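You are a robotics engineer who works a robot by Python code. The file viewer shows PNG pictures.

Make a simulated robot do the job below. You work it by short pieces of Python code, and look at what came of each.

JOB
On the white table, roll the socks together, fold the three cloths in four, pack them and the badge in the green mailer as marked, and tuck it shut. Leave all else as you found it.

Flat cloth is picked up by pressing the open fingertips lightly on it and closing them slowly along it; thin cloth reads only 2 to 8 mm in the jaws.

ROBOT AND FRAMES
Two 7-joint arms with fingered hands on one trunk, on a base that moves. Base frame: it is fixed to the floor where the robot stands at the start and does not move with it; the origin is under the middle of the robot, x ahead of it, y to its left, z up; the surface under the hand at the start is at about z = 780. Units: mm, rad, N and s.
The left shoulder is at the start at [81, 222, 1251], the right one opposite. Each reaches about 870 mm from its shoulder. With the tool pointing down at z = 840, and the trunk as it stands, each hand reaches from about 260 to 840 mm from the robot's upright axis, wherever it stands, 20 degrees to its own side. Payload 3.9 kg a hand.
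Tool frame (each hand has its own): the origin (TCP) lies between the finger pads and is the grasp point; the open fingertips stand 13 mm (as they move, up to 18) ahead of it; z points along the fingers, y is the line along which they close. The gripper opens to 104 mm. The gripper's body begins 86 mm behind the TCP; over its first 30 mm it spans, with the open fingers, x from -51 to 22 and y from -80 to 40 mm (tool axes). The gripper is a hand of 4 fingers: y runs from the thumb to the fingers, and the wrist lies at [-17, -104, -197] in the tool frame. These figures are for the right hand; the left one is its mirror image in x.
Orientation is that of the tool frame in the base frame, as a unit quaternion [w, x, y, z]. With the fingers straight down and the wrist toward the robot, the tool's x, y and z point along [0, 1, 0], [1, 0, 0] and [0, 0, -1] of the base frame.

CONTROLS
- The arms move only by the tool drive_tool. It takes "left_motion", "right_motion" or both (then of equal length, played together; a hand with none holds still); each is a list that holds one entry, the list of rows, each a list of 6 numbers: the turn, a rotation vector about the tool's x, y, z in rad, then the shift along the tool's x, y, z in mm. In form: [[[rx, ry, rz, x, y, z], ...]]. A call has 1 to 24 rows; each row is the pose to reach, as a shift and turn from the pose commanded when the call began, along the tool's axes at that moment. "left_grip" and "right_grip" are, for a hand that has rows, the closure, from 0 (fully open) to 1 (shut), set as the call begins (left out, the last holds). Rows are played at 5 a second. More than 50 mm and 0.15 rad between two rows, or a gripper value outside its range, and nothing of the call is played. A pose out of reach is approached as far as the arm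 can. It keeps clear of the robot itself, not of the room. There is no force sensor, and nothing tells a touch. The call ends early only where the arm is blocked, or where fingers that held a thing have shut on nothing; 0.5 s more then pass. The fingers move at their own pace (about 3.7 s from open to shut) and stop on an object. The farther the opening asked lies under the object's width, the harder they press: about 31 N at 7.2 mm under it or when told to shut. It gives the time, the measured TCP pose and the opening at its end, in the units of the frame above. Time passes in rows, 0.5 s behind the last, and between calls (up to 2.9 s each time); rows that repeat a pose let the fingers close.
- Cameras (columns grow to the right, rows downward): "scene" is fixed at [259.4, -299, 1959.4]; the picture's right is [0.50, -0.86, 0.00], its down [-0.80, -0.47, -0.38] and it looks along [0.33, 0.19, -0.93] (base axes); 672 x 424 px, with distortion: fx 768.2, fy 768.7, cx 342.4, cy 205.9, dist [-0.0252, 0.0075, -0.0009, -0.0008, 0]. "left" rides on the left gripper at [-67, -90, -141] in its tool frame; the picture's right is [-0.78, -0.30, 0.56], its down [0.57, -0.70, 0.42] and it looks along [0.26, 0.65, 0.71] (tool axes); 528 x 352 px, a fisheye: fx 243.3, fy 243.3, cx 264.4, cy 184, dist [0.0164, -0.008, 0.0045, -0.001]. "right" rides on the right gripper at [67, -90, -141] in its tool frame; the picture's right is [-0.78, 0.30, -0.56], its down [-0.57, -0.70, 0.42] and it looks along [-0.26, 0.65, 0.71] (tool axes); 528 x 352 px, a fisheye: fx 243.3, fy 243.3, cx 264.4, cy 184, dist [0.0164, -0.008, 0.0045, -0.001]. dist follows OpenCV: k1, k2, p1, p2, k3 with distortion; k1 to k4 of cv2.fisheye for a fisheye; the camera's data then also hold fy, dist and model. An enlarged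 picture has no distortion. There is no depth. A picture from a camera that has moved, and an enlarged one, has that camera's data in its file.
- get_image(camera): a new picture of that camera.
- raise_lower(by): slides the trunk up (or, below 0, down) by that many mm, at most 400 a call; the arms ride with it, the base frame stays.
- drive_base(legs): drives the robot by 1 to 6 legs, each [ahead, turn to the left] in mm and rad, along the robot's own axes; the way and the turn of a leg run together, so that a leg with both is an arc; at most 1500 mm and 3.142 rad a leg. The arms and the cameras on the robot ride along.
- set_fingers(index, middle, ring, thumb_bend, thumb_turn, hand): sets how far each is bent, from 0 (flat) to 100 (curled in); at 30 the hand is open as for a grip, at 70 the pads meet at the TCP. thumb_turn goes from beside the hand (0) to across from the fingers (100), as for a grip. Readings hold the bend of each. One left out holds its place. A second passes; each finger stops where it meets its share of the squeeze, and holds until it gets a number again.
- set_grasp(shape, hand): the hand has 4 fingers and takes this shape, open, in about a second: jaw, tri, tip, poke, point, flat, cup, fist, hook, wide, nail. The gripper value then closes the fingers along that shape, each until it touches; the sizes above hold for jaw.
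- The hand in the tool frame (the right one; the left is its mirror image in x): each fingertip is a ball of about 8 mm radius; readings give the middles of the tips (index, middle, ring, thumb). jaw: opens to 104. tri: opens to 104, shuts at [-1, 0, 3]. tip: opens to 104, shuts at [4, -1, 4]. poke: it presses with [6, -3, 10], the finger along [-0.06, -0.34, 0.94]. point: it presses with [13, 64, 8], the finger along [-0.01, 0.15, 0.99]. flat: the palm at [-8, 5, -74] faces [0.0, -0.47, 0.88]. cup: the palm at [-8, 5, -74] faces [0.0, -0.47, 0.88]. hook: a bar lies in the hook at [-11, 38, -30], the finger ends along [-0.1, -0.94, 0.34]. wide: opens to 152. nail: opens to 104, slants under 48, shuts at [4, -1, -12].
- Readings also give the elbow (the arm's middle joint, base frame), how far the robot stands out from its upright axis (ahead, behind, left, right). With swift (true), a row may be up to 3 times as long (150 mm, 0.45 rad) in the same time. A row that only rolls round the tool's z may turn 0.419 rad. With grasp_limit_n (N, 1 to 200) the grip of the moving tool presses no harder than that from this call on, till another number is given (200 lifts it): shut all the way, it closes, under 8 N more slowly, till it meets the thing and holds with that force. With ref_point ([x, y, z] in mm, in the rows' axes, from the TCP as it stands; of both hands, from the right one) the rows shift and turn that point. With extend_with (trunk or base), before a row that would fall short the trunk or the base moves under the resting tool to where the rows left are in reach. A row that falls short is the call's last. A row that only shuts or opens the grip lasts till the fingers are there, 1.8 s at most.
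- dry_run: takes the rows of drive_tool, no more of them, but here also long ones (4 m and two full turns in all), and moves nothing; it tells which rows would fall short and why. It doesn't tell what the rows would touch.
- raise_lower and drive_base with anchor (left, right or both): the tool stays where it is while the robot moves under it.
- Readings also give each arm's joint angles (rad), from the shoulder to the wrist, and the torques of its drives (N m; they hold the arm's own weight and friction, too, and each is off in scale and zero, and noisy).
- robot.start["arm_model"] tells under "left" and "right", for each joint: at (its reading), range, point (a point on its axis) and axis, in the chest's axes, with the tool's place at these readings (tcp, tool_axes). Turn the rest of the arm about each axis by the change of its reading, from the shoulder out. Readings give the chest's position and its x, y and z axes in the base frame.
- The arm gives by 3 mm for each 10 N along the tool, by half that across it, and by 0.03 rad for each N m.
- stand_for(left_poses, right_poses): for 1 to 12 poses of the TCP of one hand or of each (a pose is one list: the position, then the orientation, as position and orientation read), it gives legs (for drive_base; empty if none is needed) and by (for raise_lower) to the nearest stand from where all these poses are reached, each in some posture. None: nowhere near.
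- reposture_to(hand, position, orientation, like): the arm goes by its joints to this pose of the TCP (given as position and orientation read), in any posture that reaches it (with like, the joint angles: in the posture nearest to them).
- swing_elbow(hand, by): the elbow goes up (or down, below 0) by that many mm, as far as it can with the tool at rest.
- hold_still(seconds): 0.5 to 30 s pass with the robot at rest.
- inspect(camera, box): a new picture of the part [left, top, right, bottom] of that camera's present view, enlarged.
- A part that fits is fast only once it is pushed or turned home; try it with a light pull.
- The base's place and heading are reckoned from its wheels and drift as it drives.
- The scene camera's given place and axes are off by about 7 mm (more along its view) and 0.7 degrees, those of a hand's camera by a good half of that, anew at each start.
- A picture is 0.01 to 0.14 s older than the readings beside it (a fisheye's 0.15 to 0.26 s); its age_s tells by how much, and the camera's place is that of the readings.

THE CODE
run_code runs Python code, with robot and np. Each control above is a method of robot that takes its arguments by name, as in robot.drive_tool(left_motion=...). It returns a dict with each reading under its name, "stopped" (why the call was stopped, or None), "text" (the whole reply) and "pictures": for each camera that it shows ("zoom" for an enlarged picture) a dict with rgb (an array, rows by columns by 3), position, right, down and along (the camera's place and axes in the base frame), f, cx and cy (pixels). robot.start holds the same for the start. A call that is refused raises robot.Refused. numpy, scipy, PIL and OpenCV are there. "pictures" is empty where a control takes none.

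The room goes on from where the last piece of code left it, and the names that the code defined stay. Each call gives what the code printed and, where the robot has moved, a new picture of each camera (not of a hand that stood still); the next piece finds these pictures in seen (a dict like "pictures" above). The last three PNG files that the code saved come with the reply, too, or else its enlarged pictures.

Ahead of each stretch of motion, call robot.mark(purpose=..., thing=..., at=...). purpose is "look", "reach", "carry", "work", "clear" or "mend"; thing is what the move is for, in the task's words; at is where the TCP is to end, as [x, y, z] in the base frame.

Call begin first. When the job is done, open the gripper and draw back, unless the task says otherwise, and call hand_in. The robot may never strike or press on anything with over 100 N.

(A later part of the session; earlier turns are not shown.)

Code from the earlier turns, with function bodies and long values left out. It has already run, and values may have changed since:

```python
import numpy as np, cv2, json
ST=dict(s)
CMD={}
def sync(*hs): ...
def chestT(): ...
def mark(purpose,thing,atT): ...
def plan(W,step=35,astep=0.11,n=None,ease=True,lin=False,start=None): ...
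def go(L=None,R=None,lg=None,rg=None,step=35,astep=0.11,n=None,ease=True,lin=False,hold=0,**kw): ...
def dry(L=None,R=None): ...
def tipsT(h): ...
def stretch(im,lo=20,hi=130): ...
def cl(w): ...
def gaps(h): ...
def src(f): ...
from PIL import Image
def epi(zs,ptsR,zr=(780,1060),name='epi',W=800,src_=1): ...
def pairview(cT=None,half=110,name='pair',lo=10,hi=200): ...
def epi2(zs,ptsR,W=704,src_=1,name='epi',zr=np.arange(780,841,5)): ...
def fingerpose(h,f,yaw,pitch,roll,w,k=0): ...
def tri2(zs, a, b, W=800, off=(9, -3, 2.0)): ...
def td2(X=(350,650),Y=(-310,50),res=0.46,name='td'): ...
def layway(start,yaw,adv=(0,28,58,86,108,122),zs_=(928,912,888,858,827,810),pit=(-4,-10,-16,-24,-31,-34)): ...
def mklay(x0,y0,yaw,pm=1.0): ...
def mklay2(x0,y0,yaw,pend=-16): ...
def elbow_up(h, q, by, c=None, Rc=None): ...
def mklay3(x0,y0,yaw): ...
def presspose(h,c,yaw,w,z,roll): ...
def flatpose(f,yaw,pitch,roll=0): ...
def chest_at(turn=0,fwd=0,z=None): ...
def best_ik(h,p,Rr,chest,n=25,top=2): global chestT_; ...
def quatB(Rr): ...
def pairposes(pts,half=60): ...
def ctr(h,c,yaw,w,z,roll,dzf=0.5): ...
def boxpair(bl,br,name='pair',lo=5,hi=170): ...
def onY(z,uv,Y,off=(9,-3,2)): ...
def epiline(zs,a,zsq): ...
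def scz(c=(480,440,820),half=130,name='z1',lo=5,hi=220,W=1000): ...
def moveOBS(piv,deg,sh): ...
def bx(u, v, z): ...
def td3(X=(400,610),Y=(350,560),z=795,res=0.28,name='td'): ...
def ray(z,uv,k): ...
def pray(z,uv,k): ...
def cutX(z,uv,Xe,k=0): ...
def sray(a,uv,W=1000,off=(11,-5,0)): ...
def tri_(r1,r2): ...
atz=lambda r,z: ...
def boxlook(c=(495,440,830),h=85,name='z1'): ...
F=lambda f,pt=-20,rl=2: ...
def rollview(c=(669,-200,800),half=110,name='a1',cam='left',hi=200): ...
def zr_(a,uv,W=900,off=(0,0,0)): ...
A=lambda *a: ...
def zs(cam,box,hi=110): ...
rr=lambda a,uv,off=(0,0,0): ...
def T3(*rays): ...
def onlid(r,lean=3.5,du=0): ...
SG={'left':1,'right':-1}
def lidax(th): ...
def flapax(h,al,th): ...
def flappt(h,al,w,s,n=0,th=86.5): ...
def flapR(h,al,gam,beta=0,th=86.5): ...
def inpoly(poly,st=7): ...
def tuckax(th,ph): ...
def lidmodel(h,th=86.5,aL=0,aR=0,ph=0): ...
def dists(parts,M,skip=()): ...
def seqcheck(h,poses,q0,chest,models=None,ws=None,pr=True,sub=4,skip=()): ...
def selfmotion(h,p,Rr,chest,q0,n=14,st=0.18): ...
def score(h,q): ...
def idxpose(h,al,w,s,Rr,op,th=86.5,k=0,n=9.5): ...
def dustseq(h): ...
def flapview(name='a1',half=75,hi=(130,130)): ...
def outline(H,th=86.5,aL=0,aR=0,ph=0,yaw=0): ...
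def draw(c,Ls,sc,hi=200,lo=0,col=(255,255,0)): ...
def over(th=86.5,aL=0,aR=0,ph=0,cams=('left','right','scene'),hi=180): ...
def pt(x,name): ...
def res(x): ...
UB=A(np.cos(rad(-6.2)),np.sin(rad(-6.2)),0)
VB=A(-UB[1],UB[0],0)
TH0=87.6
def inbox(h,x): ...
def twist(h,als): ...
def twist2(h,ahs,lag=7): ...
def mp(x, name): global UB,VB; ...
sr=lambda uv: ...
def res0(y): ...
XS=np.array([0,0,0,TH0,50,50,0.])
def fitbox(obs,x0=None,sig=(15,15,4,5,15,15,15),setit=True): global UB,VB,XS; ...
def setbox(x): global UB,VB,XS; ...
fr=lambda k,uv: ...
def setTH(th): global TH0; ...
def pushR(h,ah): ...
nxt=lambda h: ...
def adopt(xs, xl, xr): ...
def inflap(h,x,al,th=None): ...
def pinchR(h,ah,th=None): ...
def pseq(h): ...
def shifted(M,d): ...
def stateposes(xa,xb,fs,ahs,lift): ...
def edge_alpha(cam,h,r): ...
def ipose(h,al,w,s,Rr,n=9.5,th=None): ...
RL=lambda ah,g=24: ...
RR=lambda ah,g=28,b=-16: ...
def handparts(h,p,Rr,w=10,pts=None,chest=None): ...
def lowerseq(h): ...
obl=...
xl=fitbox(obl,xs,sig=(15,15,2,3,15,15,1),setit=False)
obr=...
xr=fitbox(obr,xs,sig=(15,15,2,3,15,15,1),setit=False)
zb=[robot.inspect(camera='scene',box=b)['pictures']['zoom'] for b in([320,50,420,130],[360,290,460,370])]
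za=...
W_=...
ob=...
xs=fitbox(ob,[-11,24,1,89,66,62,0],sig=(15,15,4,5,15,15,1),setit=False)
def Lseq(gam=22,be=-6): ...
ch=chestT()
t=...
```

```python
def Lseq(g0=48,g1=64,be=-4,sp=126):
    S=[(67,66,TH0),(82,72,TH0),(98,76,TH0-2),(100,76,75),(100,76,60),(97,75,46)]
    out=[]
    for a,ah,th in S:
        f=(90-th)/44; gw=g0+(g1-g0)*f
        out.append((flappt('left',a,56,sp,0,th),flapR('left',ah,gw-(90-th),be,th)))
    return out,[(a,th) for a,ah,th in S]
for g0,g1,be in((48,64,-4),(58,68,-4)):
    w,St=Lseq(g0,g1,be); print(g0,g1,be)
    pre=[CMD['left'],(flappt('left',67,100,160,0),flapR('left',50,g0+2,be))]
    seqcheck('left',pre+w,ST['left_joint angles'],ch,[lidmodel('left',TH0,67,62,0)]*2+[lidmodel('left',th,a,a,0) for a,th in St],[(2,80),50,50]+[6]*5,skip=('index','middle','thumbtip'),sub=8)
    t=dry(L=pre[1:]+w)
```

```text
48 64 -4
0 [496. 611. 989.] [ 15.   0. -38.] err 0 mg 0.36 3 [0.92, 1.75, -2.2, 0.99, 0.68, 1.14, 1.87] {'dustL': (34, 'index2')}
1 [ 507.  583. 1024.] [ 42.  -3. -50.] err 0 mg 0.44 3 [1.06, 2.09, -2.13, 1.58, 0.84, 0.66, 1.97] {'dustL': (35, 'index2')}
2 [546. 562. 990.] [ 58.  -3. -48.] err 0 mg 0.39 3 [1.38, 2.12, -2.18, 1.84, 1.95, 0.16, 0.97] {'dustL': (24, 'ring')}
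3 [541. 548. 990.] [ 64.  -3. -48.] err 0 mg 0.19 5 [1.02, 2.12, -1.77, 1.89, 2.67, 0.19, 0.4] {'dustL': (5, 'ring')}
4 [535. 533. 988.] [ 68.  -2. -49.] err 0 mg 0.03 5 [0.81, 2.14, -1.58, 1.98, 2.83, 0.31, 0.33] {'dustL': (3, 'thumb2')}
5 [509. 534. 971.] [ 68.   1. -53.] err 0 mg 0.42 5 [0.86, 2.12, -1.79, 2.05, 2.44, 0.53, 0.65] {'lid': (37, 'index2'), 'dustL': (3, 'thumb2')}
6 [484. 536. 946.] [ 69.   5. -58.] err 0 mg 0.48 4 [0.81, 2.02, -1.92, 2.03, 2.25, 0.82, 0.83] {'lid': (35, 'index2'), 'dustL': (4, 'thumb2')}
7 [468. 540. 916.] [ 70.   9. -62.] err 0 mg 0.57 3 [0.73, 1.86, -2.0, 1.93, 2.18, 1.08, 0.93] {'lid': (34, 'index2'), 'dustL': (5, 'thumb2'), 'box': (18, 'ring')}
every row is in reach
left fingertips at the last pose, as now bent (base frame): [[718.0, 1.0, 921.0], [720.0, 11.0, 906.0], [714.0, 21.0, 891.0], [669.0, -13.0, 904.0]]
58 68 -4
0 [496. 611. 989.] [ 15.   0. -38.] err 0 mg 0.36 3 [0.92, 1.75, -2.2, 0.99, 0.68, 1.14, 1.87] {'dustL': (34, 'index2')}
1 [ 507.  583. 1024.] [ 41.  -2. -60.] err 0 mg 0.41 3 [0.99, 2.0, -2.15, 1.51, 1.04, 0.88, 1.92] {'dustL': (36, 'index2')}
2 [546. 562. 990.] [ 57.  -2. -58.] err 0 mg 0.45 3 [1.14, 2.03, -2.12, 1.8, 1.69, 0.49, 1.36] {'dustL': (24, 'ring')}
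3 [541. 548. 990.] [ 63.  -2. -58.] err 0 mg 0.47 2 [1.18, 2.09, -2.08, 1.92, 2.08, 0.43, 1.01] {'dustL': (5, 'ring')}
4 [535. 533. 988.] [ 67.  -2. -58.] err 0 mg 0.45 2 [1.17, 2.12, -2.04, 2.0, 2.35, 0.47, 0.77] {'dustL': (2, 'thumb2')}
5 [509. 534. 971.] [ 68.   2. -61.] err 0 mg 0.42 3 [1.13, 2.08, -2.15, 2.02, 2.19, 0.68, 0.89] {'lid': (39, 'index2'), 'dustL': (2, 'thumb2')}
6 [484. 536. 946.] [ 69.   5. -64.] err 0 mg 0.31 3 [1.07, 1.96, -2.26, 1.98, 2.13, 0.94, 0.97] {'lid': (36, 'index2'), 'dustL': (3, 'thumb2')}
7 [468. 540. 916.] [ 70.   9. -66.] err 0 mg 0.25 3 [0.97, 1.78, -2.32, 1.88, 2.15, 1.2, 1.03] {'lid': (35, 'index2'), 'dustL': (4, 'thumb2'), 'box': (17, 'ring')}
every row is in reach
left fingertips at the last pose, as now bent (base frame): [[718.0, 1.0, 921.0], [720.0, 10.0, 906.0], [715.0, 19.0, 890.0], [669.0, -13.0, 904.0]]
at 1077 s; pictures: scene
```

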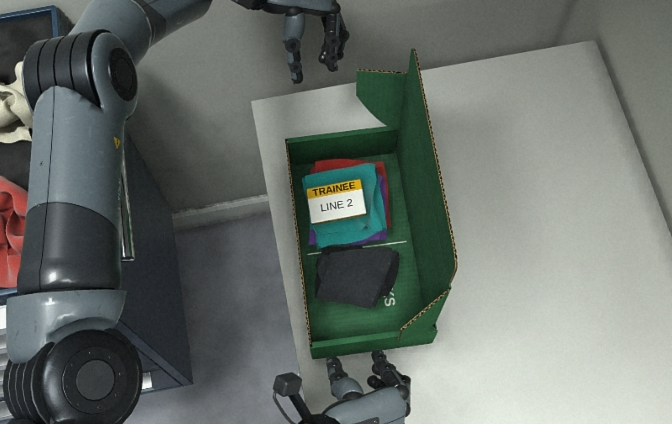

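```python
TT_={h:(tipsT(h)-CMD[h][0])@CMD[h][1] for h in('left','right')}
S_=[(67,63,67,TH0),(83,82,75,TH0),(98,100,80,TH0-2),(100,102,80,75),(100,102,80,60),(97,98,79,46)]
def Lp(a,ah,th,g0=55,g1=74,be=-4,w=56,sp=126):
    gw=g0+(g1-g0)*(90-th)/44; return flappt('left',a,w,sp,0,th),flapR('left',ah,gw-(90-th),be,th)
def Rp(a,th,w=52,s=126,n=7):
    f=(90-th)/44; return ipose('right',a,w,s,flapR('right',14-6*f,45+5*f,-3+3*f,90),n,th)
wl=[Lp(aL,ah,th) for aL,aR,ah,th in S_]; wr=[Rp(aR,th) for aL,aR,ah,th in S_]
preL=[(flappt('left',67,100,150,2),flapR('left',55,56,-4)),wl[0]]
preR=[(Rp(63,TH0,70,126,32)),Rp(63,TH0,52,126,14)]
sq=plan({'left':preL,'right':preR},step=20)
M0=lambda h:lidmodel(h,TH0,XS[4],XS[5],0)
seqcheck('left',sq['left'],ST['left_joint angles'],ch,[M0('left')]*30,[56]*30,sub=2)
seqcheck('right',sq['right'][1::2]+wr[1:],ST['right_joint angles'],ch,[M0('right')]*len(sq['right'][1::2])+[lidmodel('right',th,aL,aR,0) for aL,aR,ah,th in S_[1:]],[(2,80)]*30,sub=2)
r_=seqcheck('left',preL+wl[1:],ST['left_joint angles'],ch,[M0('left')]*2+[lidmodel('left',th,aL,aR,0) for aL,aR,ah,th in S_[1:]],[56,56]+[6]*5,sub=8,skip=('index','middle','thumbtip'))
t=dry(L=preL+wl[1:],R=preR+wr[1:])
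```

```text
0 [497. 610. 995.] [ 18.   0. -39.] err 0 mg 0.37 3 [0.93, 1.78, -2.2, 1.05, 0.69, 1.11, 1.89] {'dustL': (34, 'index')}
1 [ 497.  607. 1003.] [ 23.   0. -42.] err 0 mg 0.38 3 [0.95, 1.85, -2.18, 1.15, 0.72, 1.04, 1.92] {'dustL': (35, 'index')}
2 [ 498.  604. 1008.] [ 28.   0. -45.] err 0 mg 0.39 3 [0.97, 1.9, -2.17, 1.25, 0.77, 0.97, 1.93] {'dustL': (35, 'index')}
3 [ 500.  600. 1012.] [ 33.   0. -48.] err 0 mg 0.4 3 [0.98, 1.95, -2.16, 1.35, 0.83, 0.9, 1.93] {'dustL': (34, 'index')}
4 [ 502.  595. 1013.] [ 38.  -1. -51.] err 0 mg 0.41 3 [1.0, 1.99, -2.16, 1.45, 0.91, 0.83, 1.91] {'dustL': (32, 'index')}
5 [ 505.  589. 1014.] [ 43.  -1. -54.] err 0 mg 0.41 3 [1.02, 2.03, -2.16, 1.54, 1.0, 0.76, 1.88] {'dustL': (30, 'index')}
6 [ 509.  583. 1014.] [ 47.  -2. -56.] err 0 mg 0.41 3 [1.05, 2.07, -2.16, 1.64, 1.12, 0.67, 1.82] {'dustL': (28, 'index')}
7 [ 520.  576. 1008.] [ 52.  -2. -56.] err 0 mg 0.42 3 [1.11, 2.09, -2.15, 1.73, 1.28, 0.55, 1.68] {'dustL': (26, 'index')}
8 [536. 567. 997.] [ 56.  -2. -55.] err 0 mg 0.41 3 [1.19, 2.08, -2.15, 1.8, 1.56, 0.43, 1.43] {'dustL': (27, 'index')}
9 [546. 562. 990.] [ 59.  -2. -55.] err 0 mg 0.42 3 [1.22, 2.06, -2.15, 1.83, 1.77, 0.39, 1.25] {'dustL': (27, 'ring')}
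0 [481. 161. 986.] [-16.  -2.  45.] err 0 mg 0.36 7 [1.06, 0.28, -1.61, 1.98, 0.02, -1.41, 2.64] {'dustR': (21, 'index')}
1 [498. 158. 986.] [-16.  -2.  45.] err 0 mg 0.37 7 [1.07, 0.29, -1.6, 1.96, 0.04, -1.38, 2.63] {'dustR': (20, 'index')}
2 [512. 158. 987.] [-17.  -2.  45.] err 0 mg 0.37 7 [1.07, 0.3, -1.58, 1.93, 0.05, -1.36, 2.63] {'dustR': (25, 'index')}
3 [521. 164. 987.] [-17.  -2.  45.] err 0 mg 0.38 7 [1.08, 0.28, -1.57, 1.89, 0.06, -1.34, 2.62] {'dustR': (23, 'index')}
4 [526. 181. 987.] [-17.  -2.  45.] err 0 mg 0.38 7 [1.1, 0.23, -1.56, 1.83, 0.08, -1.33, 2.62] {'dustR': (8, 'index')}
5 [518. 204. 987.] [-17.  -2.  45.] err 0 mg 0.37 7 [1.11, 0.15, -1.57, 1.77, 0.09, -1.34, 2.63] {'lid': (32, 'index2'), 'dustR': (0, 'index')}
6 [513. 221. 985.] [-17.  -2.  45.] err 0 mg 0.37 7 [1.12, 0.09, -1.57, 1.71, 0.08, -1.34, 2.64] {'lid': (25, 'index2'), 'dustR': (-1, 'index')}
7 [487. 225. 968.] [-16.  -1.  47.] err 0 mg 0.31 7 [1.08, 0.07, -1.64, 1.72, 0.01, -1.34, 2.69] {'lid': (20, 'index2'), 'dustR': (-1, 'index')}
8 [462. 227. 943.] [-14.  -1.  48.] err 0 mg 0.24 7 [1.04, 0.05, -1.72, 1.69, -0.09, -1.32, 2.77] {'lid': (18, 'index2'), 'dustR': (-2, 'index')}
9 [445. 225. 914.] [-13.  -0.  50.] err 0 mg 0.16 7 [1.0, 0.05, -1.8, 1.65, -0.19, -1.29, 2.84] {'lid': (20, 'index2'), 'dustR': (-1, 'index'), 'box': (26, 'ring')}
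0 [ 508.  584. 1014.] [ 47.  -2. -56.] err 0 mg 0.42 3 [1.03, 2.06, -2.15, 1.62, 1.1, 0.7, 1.83] {'dustL': (38, 'index2')}
1 [546. 562. 990.] [ 59.  -2. -55.] err 0 mg 0.44 3 [1.2, 2.06, -2.13, 1.83, 1.77, 0.39, 1.25] {'dustL': (27, 'ring')}
2 [541. 547. 990.] [ 67.  -2. -55.] err 0 mg 0.45 2 [1.19, 2.12, -2.01, 1.94, 2.4, 0.35, 0.7] {'dustL': (5, 'ring')}
3 [535. 533. 988.] [ 72.  -2. -56.] err 0 mg 0.21 5 [1.15, 2.13, -1.95, 2.01, 2.65, 0.44, 0.51] {'dustL': (3, 'thumb2')}
4 [509. 534. 971.] [ 72.   1. -61.] err 0 mg 0.44 3 [1.14, 2.09, -2.13, 2.04, 2.32, 0.68, 0.81] {'dustL': (3, 'thumb2')}
5 [484. 536. 946.] [ 72.   3. -67.] err 0 mg 0.3 3 [1.06, 1.93, -2.26, 1.98, 2.18, 1.01, 1.02] {'lid': (39, 'index2'), 'dustL': (4, 'thumb2')}
6 [468. 540. 916.] [ 73.   6. -73.] err 0 mg 0.25 3 [0.93, 1.7, -2.31, 1.84, 2.19, 1.32, 1.15] {'lid': (38, 'index2'), 'dustL': (5, 'thumb2'), 'box': (15, 'ring')}
every row is in reach
left fingertips at the last pose, as now bent (base frame): [[718.0, 2.0, 922.0], [720.0, 9.0, 905.0], [715.0, 16.0, 888.0], [670.0, -16.0, 906.0]]
right fingertips at the last pose, as now bent (base frame): [[472.0, -185.0, 917.0], [462.0, -192.0, 903.0], [447.0, -194.0, 891.0], [437.0, -141.0, 907.0]]
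at 1077 s; pictures: scene
```

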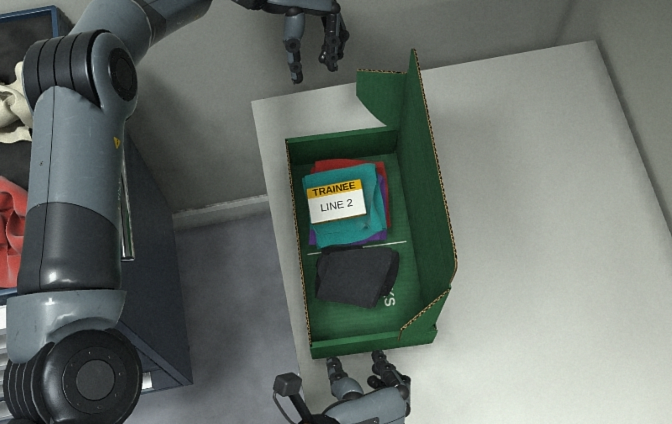

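```python
mark('reach','green mailer',preL[-1][0])
go(L=preL,R=preR,n=14,lg=cl(52),grasp_limit_n=12)
P=over(TH0,XS[4],XS[5],0)
for h,a in(('left',XS[4]),('right',XS[5])): print(h,[inflap(h,t,a) for t in tipsT(h)])
```

```text
left p [546.1 561.8 989. ] ypr [ 58.6  -2.5 -55.3] w 50.0 dcmd [ 0.1 -0.1 -1. ] elb [ 149.1  431.4 1351. ] q [1.17, 2.06, -2.1, 1.83, 1.76, 0.4, 1.27]
right p [526.6 180.6 986.5] ypr [-17.3  -2.2  45.2] w 41.5 dcmd [ 0.4 -0.4 -0.1] elb [ 418.9 -280.9 1126.2] q [1.09, 0.22, -1.56, 1.83, 0.08, -1.33, 2.62]
chest [  81.3  -63.2 1255.7] head -1.4 t 1080.6 stopped None
left [[45.0, 129.0, 32.0], [57.0, 113.0, 33.0], [70.0, 97.0, 34.0], [56.0, 125.0, -35.0]]
right [[51.0, 126.0, 14.0], [60.0, 114.0, 25.0], [73.0, 104.0, 33.0], [100.0, 120.0, -12.0]]
at 1081 s; pictures: scene, right, left, a1.png, a2.png, a3.png
```

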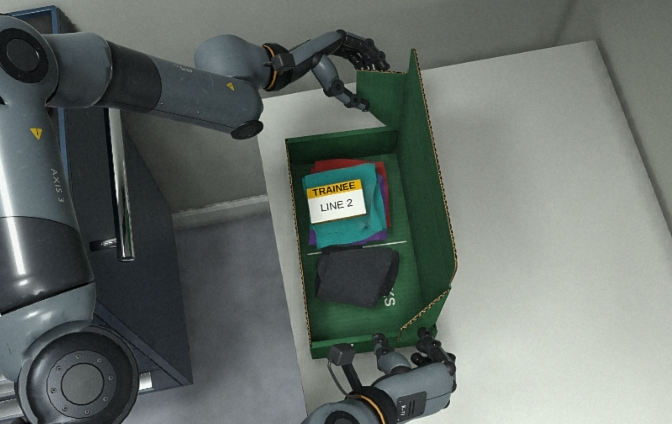

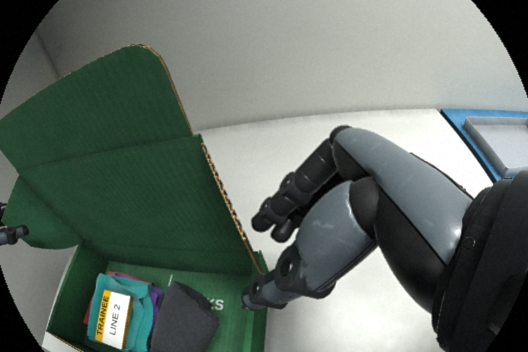

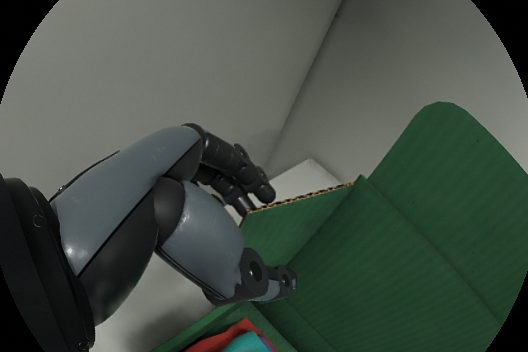

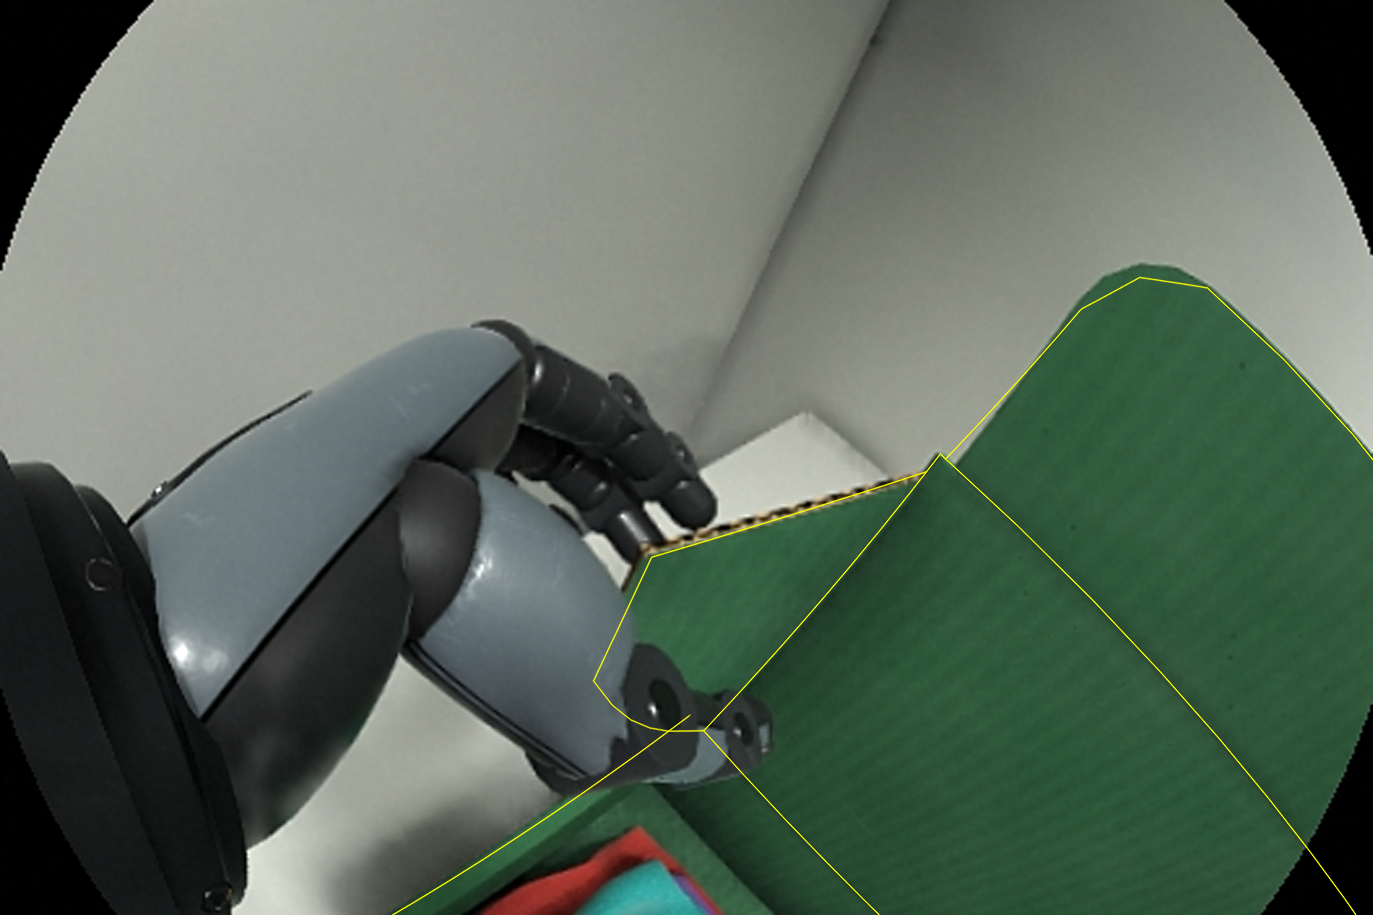

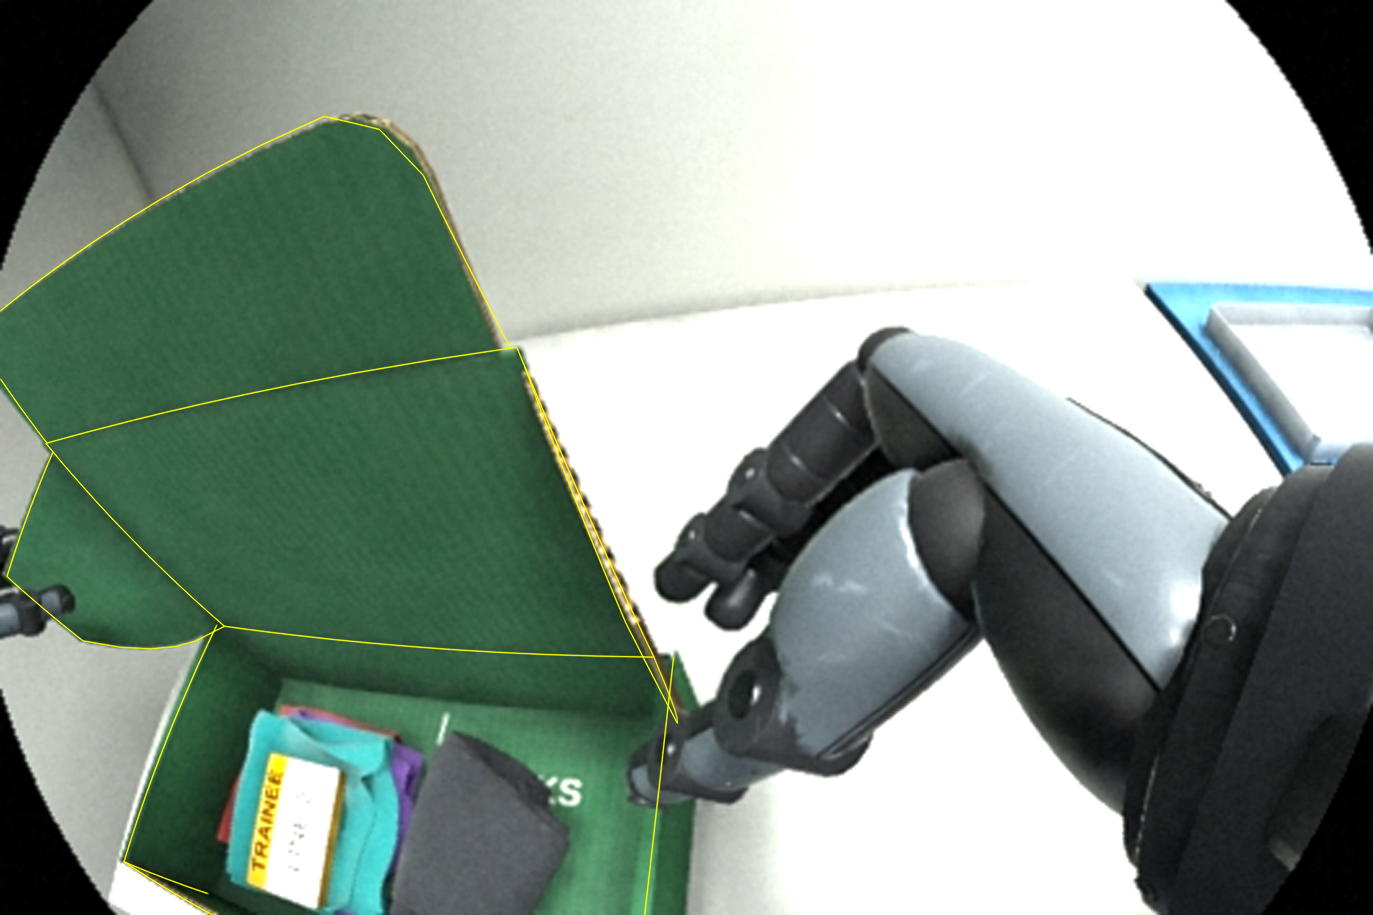

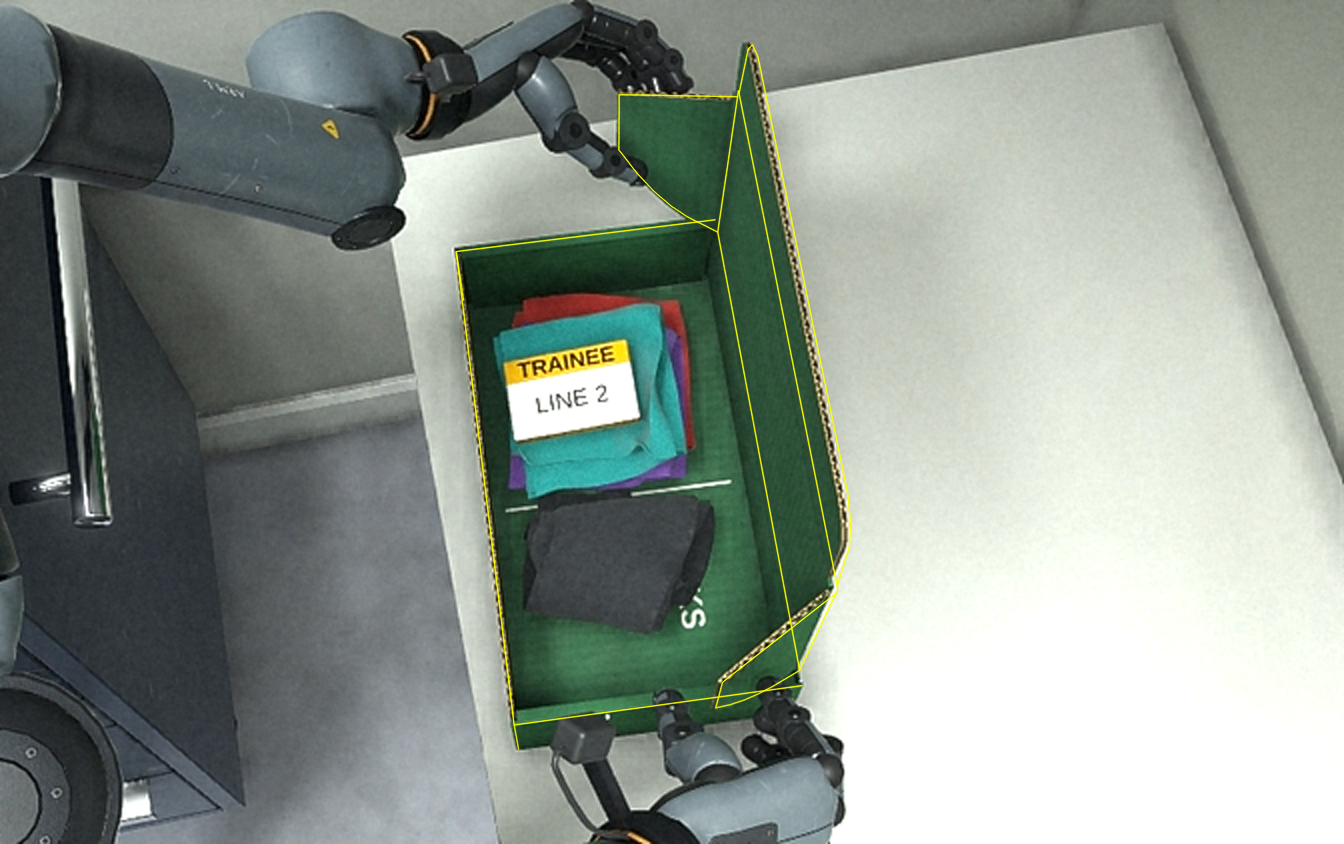

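```python
S_=[(67,63,67,TH0),(83,82,83,TH0),(97,100,96,TH0-2),(98,102,97,75),(98,102,97,60),(95,98,94,46)]
for g0,g1 in((62,76),(70,80)):
    wl=[Lp(aL,ah,th,g0 if i else 55,g1,0) for i,(aL,aR,ah,th) in enumerate(S_)]
    r_=seqcheck('left',wl,ST['left_joint angles'],ch,[lidmodel('left',th,aL,aR,0) for aL,aR,ah,th in S_],[4]*6,sub=8,skip=('index','middle','thumbtip','ring'))
    t=dry(L=wl[1:],R=wr[1:])
```

```text
0 [546. 562. 990.] [ 62.   0. -55.] err 0 mg 0.48 3 [1.2, 2.08, -2.09, 1.87, 2.04, 0.39, 0.99] {'dustL': (9, 'thumb2')}
1 [541. 547. 990.] [ 78.   0. -62.] err 0 mg 0.24 5 [1.2, 2.08, -2.05, 2.0, 2.62, 0.64, 0.63] {'dustL': (9, 'thumb2')}
2 [535. 534. 988.] [ 91.  -0. -63.] err 14 mg 0.03 3 [1.74, 2.11, -2.54, 2.05, 2.83, 0.85, 0.42] {'dustL': (8, 'thumb2')}
3 [509. 535. 971.] [ 92.  -2. -67.] err 0 mg 0.03 3 [1.65, 2.07, -2.54, 2.08, 2.76, 0.93, 0.59] {'dustL': (9, 'thumb2')}
4 [484. 538. 945.] [ 91.  -3. -71.] err 0 mg 0.03 3 [1.43, 1.88, -2.54, 2.05, 2.61, 1.12, 0.95] {'dustL': (9, 'thumb2')}
5 [468. 542. 916.] [ 88.  -3. -76.] err 0 mg 0.04 3 [1.2, 1.65, -2.53, 1.92, 2.53, 1.34, 1.22] {'dustL': (9, 'thumb2'), 'box': (10, 'ring2')}
left hand would fall short: row 2 (row 2: joint 5 at its end (1 is at the shoulder); short by 5.0 mm and 0.07 rad; another posture of the arm reaches the last pose; with extend_with the robot looks for a place from which the rows are in reach)
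left fingertips at the last pose, as now bent (base frame): [[746.0, 24.0, 923.0], [742.0, 27.0, 902.0], [736.0, 33.0, 883.0], [691.0, -17.0, 917.0]]
right fingertips at the last pose, as now bent (base frame): [[473.0, -185.0, 916.0], [462.0, -192.0, 903.0], [447.0, -194.0, 891.0], [439.0, -142.0, 907.0]]
0 [546. 562. 990.] [ 62.   0. -55.] err 0 mg 0.48 3 [1.2, 2.08, -2.09, 1.87, 2.04, 0.39, 0.99] {'dustL': (9, 'thumb2')}
1 [541. 547. 990.] [ 78.   0. -70.] err 0 mg 0.41 3 [1.21, 2.0, -2.15, 1.98, 2.42, 0.81, 0.9] {'dustL': (9, 'thumb2')}
2 [535. 534. 988.] [ 91.  -0. -70.] err 0 mg 0.09 5 [1.25, 1.97, -2.13, 2.07, 2.77, 1.01, 0.68] {'dustL': (8, 'thumb2')}
3 [509. 535. 971.] [ 92.  -2. -73.] err 0 mg 0.19 5 [1.19, 1.93, -2.19, 2.08, 2.67, 1.11, 0.85] {'dustL': (8, 'thumb2')}
4 [484. 538. 945.] [ 91.  -3. -77.] err 0 mg 0.29 5 [1.1, 1.82, -2.25, 2.03, 2.57, 1.23, 1.05] {'dustL': (9, 'thumb2'), 'box': (38, 'ring2')}
5 [468. 542. 916.] [ 88.  -3. -80.] err 0 mg 0.28 3 [0.97, 1.66, -2.28, 1.91, 2.48, 1.38, 1.23] {'dustL': (9, 'thumb2'), 'box': (9, 'ring2')}
every row is in reach
left fingertips at the last pose, as now bent (base frame): [[745.0, 24.0, 923.0], [742.0, 27.0, 903.0], [737.0, 31.0, 882.0], [691.0, -17.0, 917.0]]
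right fingertips at the last pose, as now bent (base frame): [[473.0, -185.0, 916.0], [462.0, -192.0, 903.0], [447.0, -194.0, 891.0], [439.0, -142.0, 907.0]]
at 1081 s; pictures: scene
```

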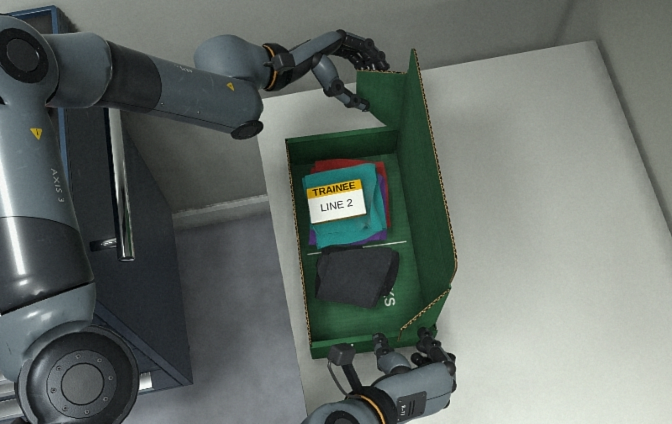

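```python
wl=[Lp(aL,ah,th,70 if i else 55,80,0) for i,(aL,aR,ah,th) in enumerate(S_)]
wl[2]=Lp(97,96,TH0,70,80,0); wr[2]=Rp(100,TH0)
mark('work','green mailer',wl[-1][0])
go(L=wl[1:3],R=wr[1:3],n=9,hold=3,lg=1.0,grasp_limit_n=10)
P=over(TH0,97,100,0)
for h,a in(('left',97),('right',100)): print(h,[inflap(h,t,a) for t in tipsT(h)])
```

```text
left p [540.5 533.9 989.2] ypr [ 90.8  -0.3 -69.9] w 3.3 dcmd [ 1.1  0.2 -0.8] elb [ 174.6  434.3 1343.2] q [1.23, 1.97, -2.09, 2.07, 2.8, 0.99, 0.66]
right p [518.3 219.9 986.2] ypr [-17.3  -2.3  45.2] w 41.9 dcmd [ 1.  -0.3 -0.4] elb [ 413.7 -241.5 1124.9] q [1.11, 0.09, -1.56, 1.7, 0.09, -1.34, 2.62]
chest [  81.2  -63.  1256.9] head -1.4 t 1083.4 stopped None
left [[48.0, 132.0, 10.0], [55.0, 113.0, 12.0], [64.0, 97.0, 10.0], [53.0, 124.0, -5.0]]
right [[50.0, 126.0, 7.0], [51.0, 114.0, 20.0], [57.0, 103.0, 35.0], [106.0, 120.0, 15.0]]
at 1083 s; pictures: scene, right, left, a1.png, a2.png, a3.png
```

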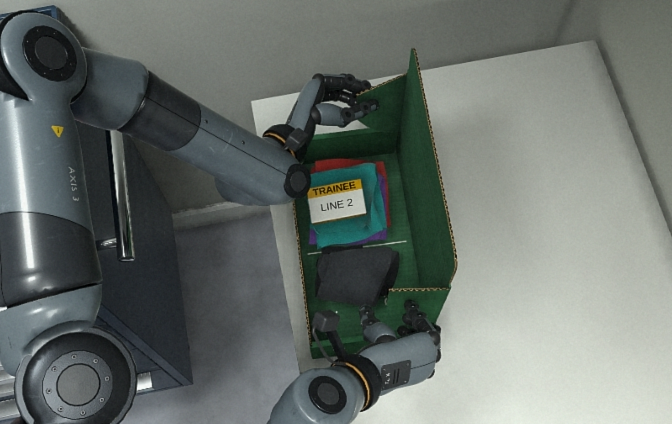

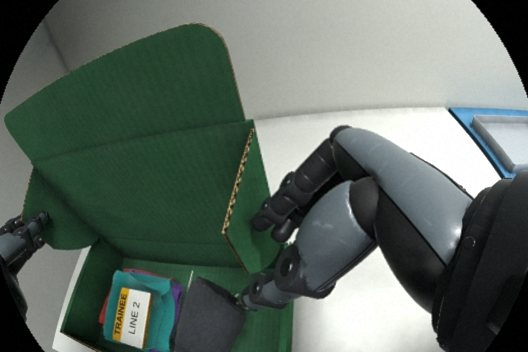

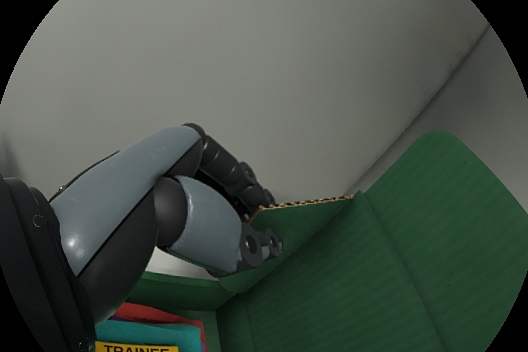

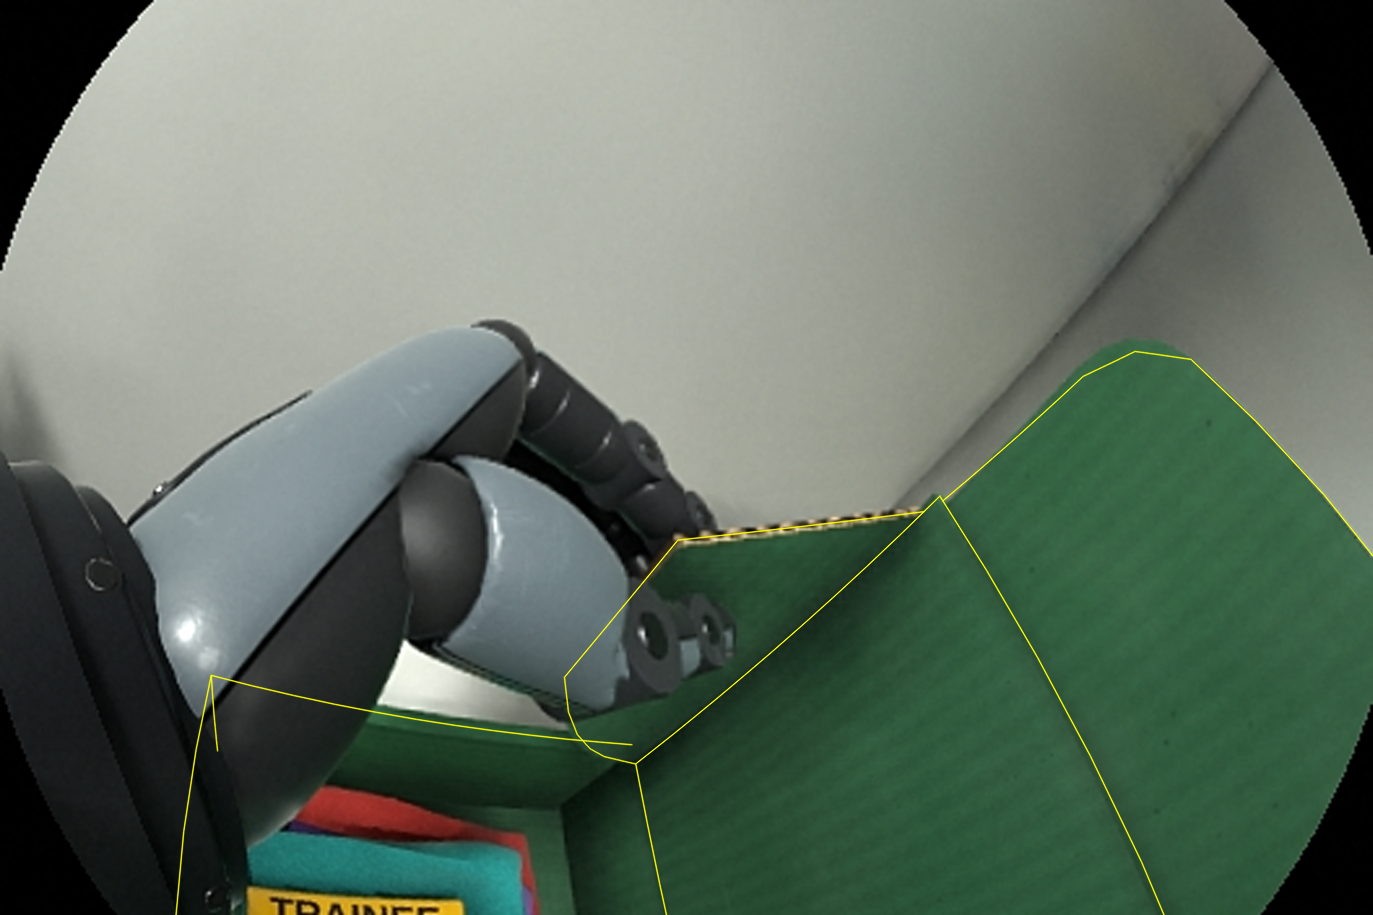

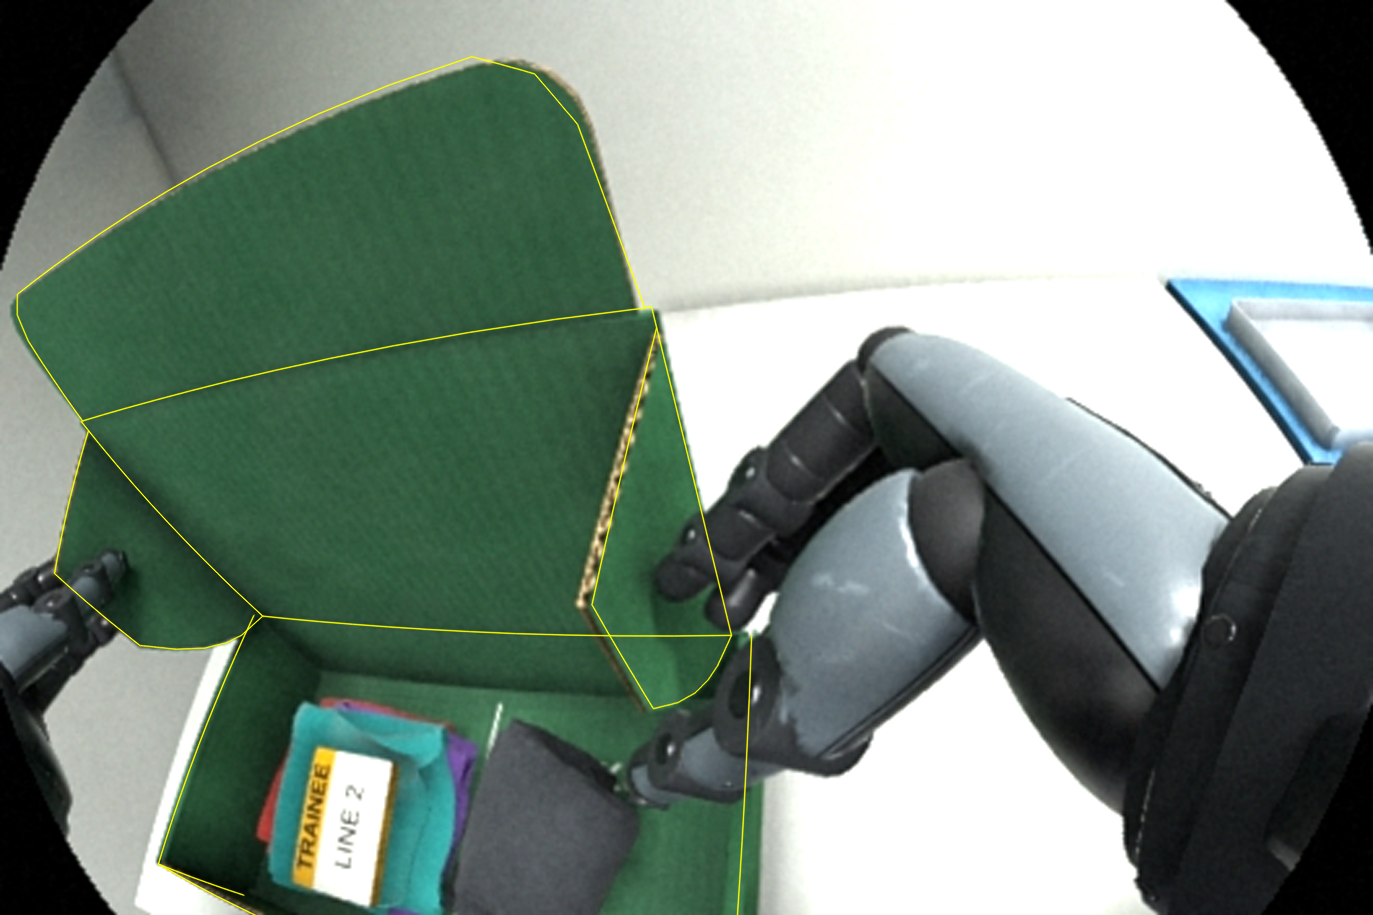

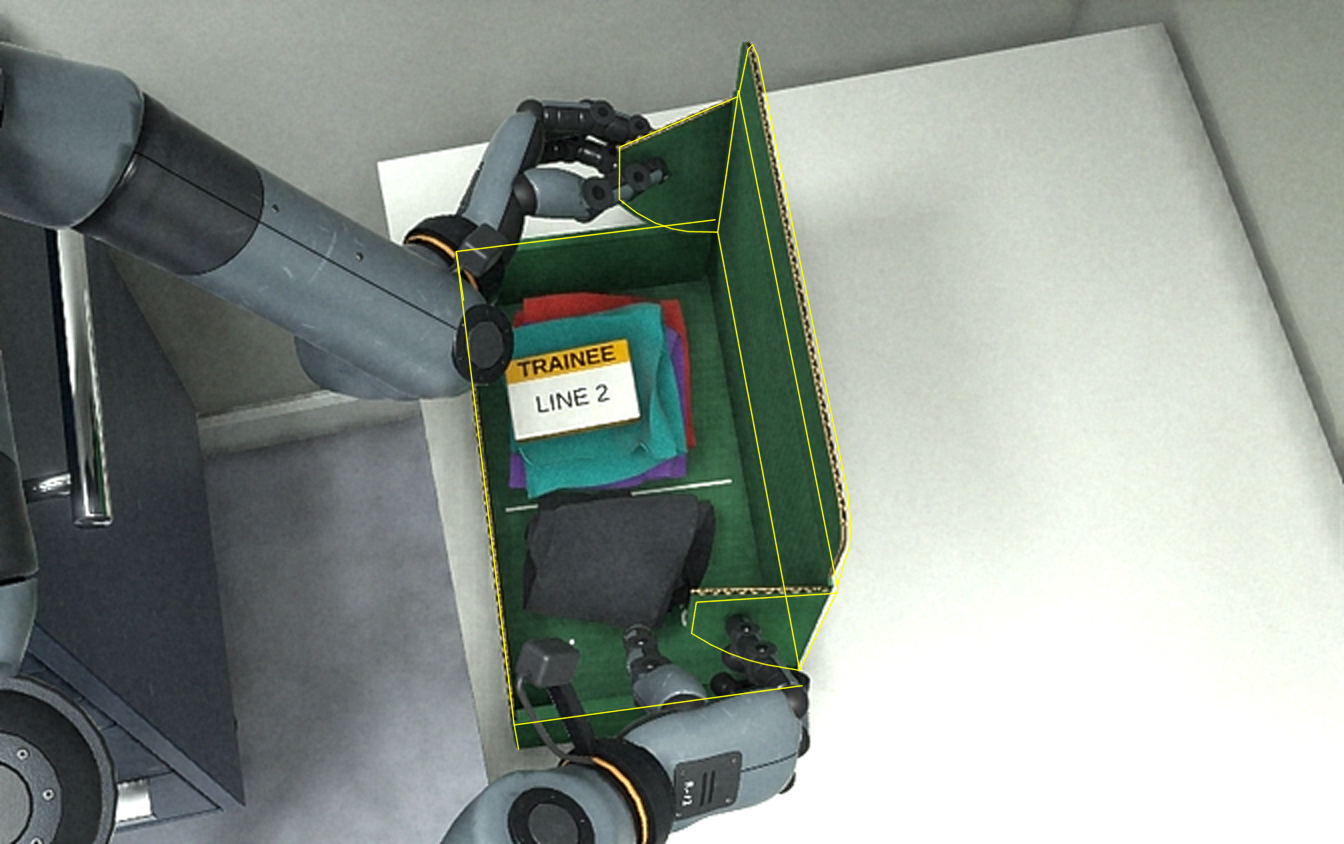

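```python
def lowposes(ths,aL=98,aR=100): return [Lp(aL,aL-1,th,70,80,0) for th in ths],[Rp(aR,th) for th in ths]
a,b=lowposes([84,79,74])
go(L=a,R=b,step=8)
P=over(74,98,103,0)
```

```text
left p [507.3 536.1 971. ] ypr [ 91.8  -2.  -73.7] w 2.6 dcmd [0.2 0.4 1.2] elb [ 182.8  436.2 1336. ] q [1.14, 1.93, -2.14, 2.08, 2.67, 1.11, 0.86]
right p [485.6 222.4 966.6] ypr [-15.9  -1.3  46.8] w 41.4 dcmd [ 0.6 -0.6 -0.4] elb [ 405.8 -240.2 1113. ] q [1.08, 0.07, -1.64, 1.72, -0.0, -1.35, 2.7]
chest [  80.8  -63.7 1256.3] head -1.4 t 1085.7 stopped None
at 1086 s; pictures: scene, right, left, a1.png, a2.png, a3.png
```

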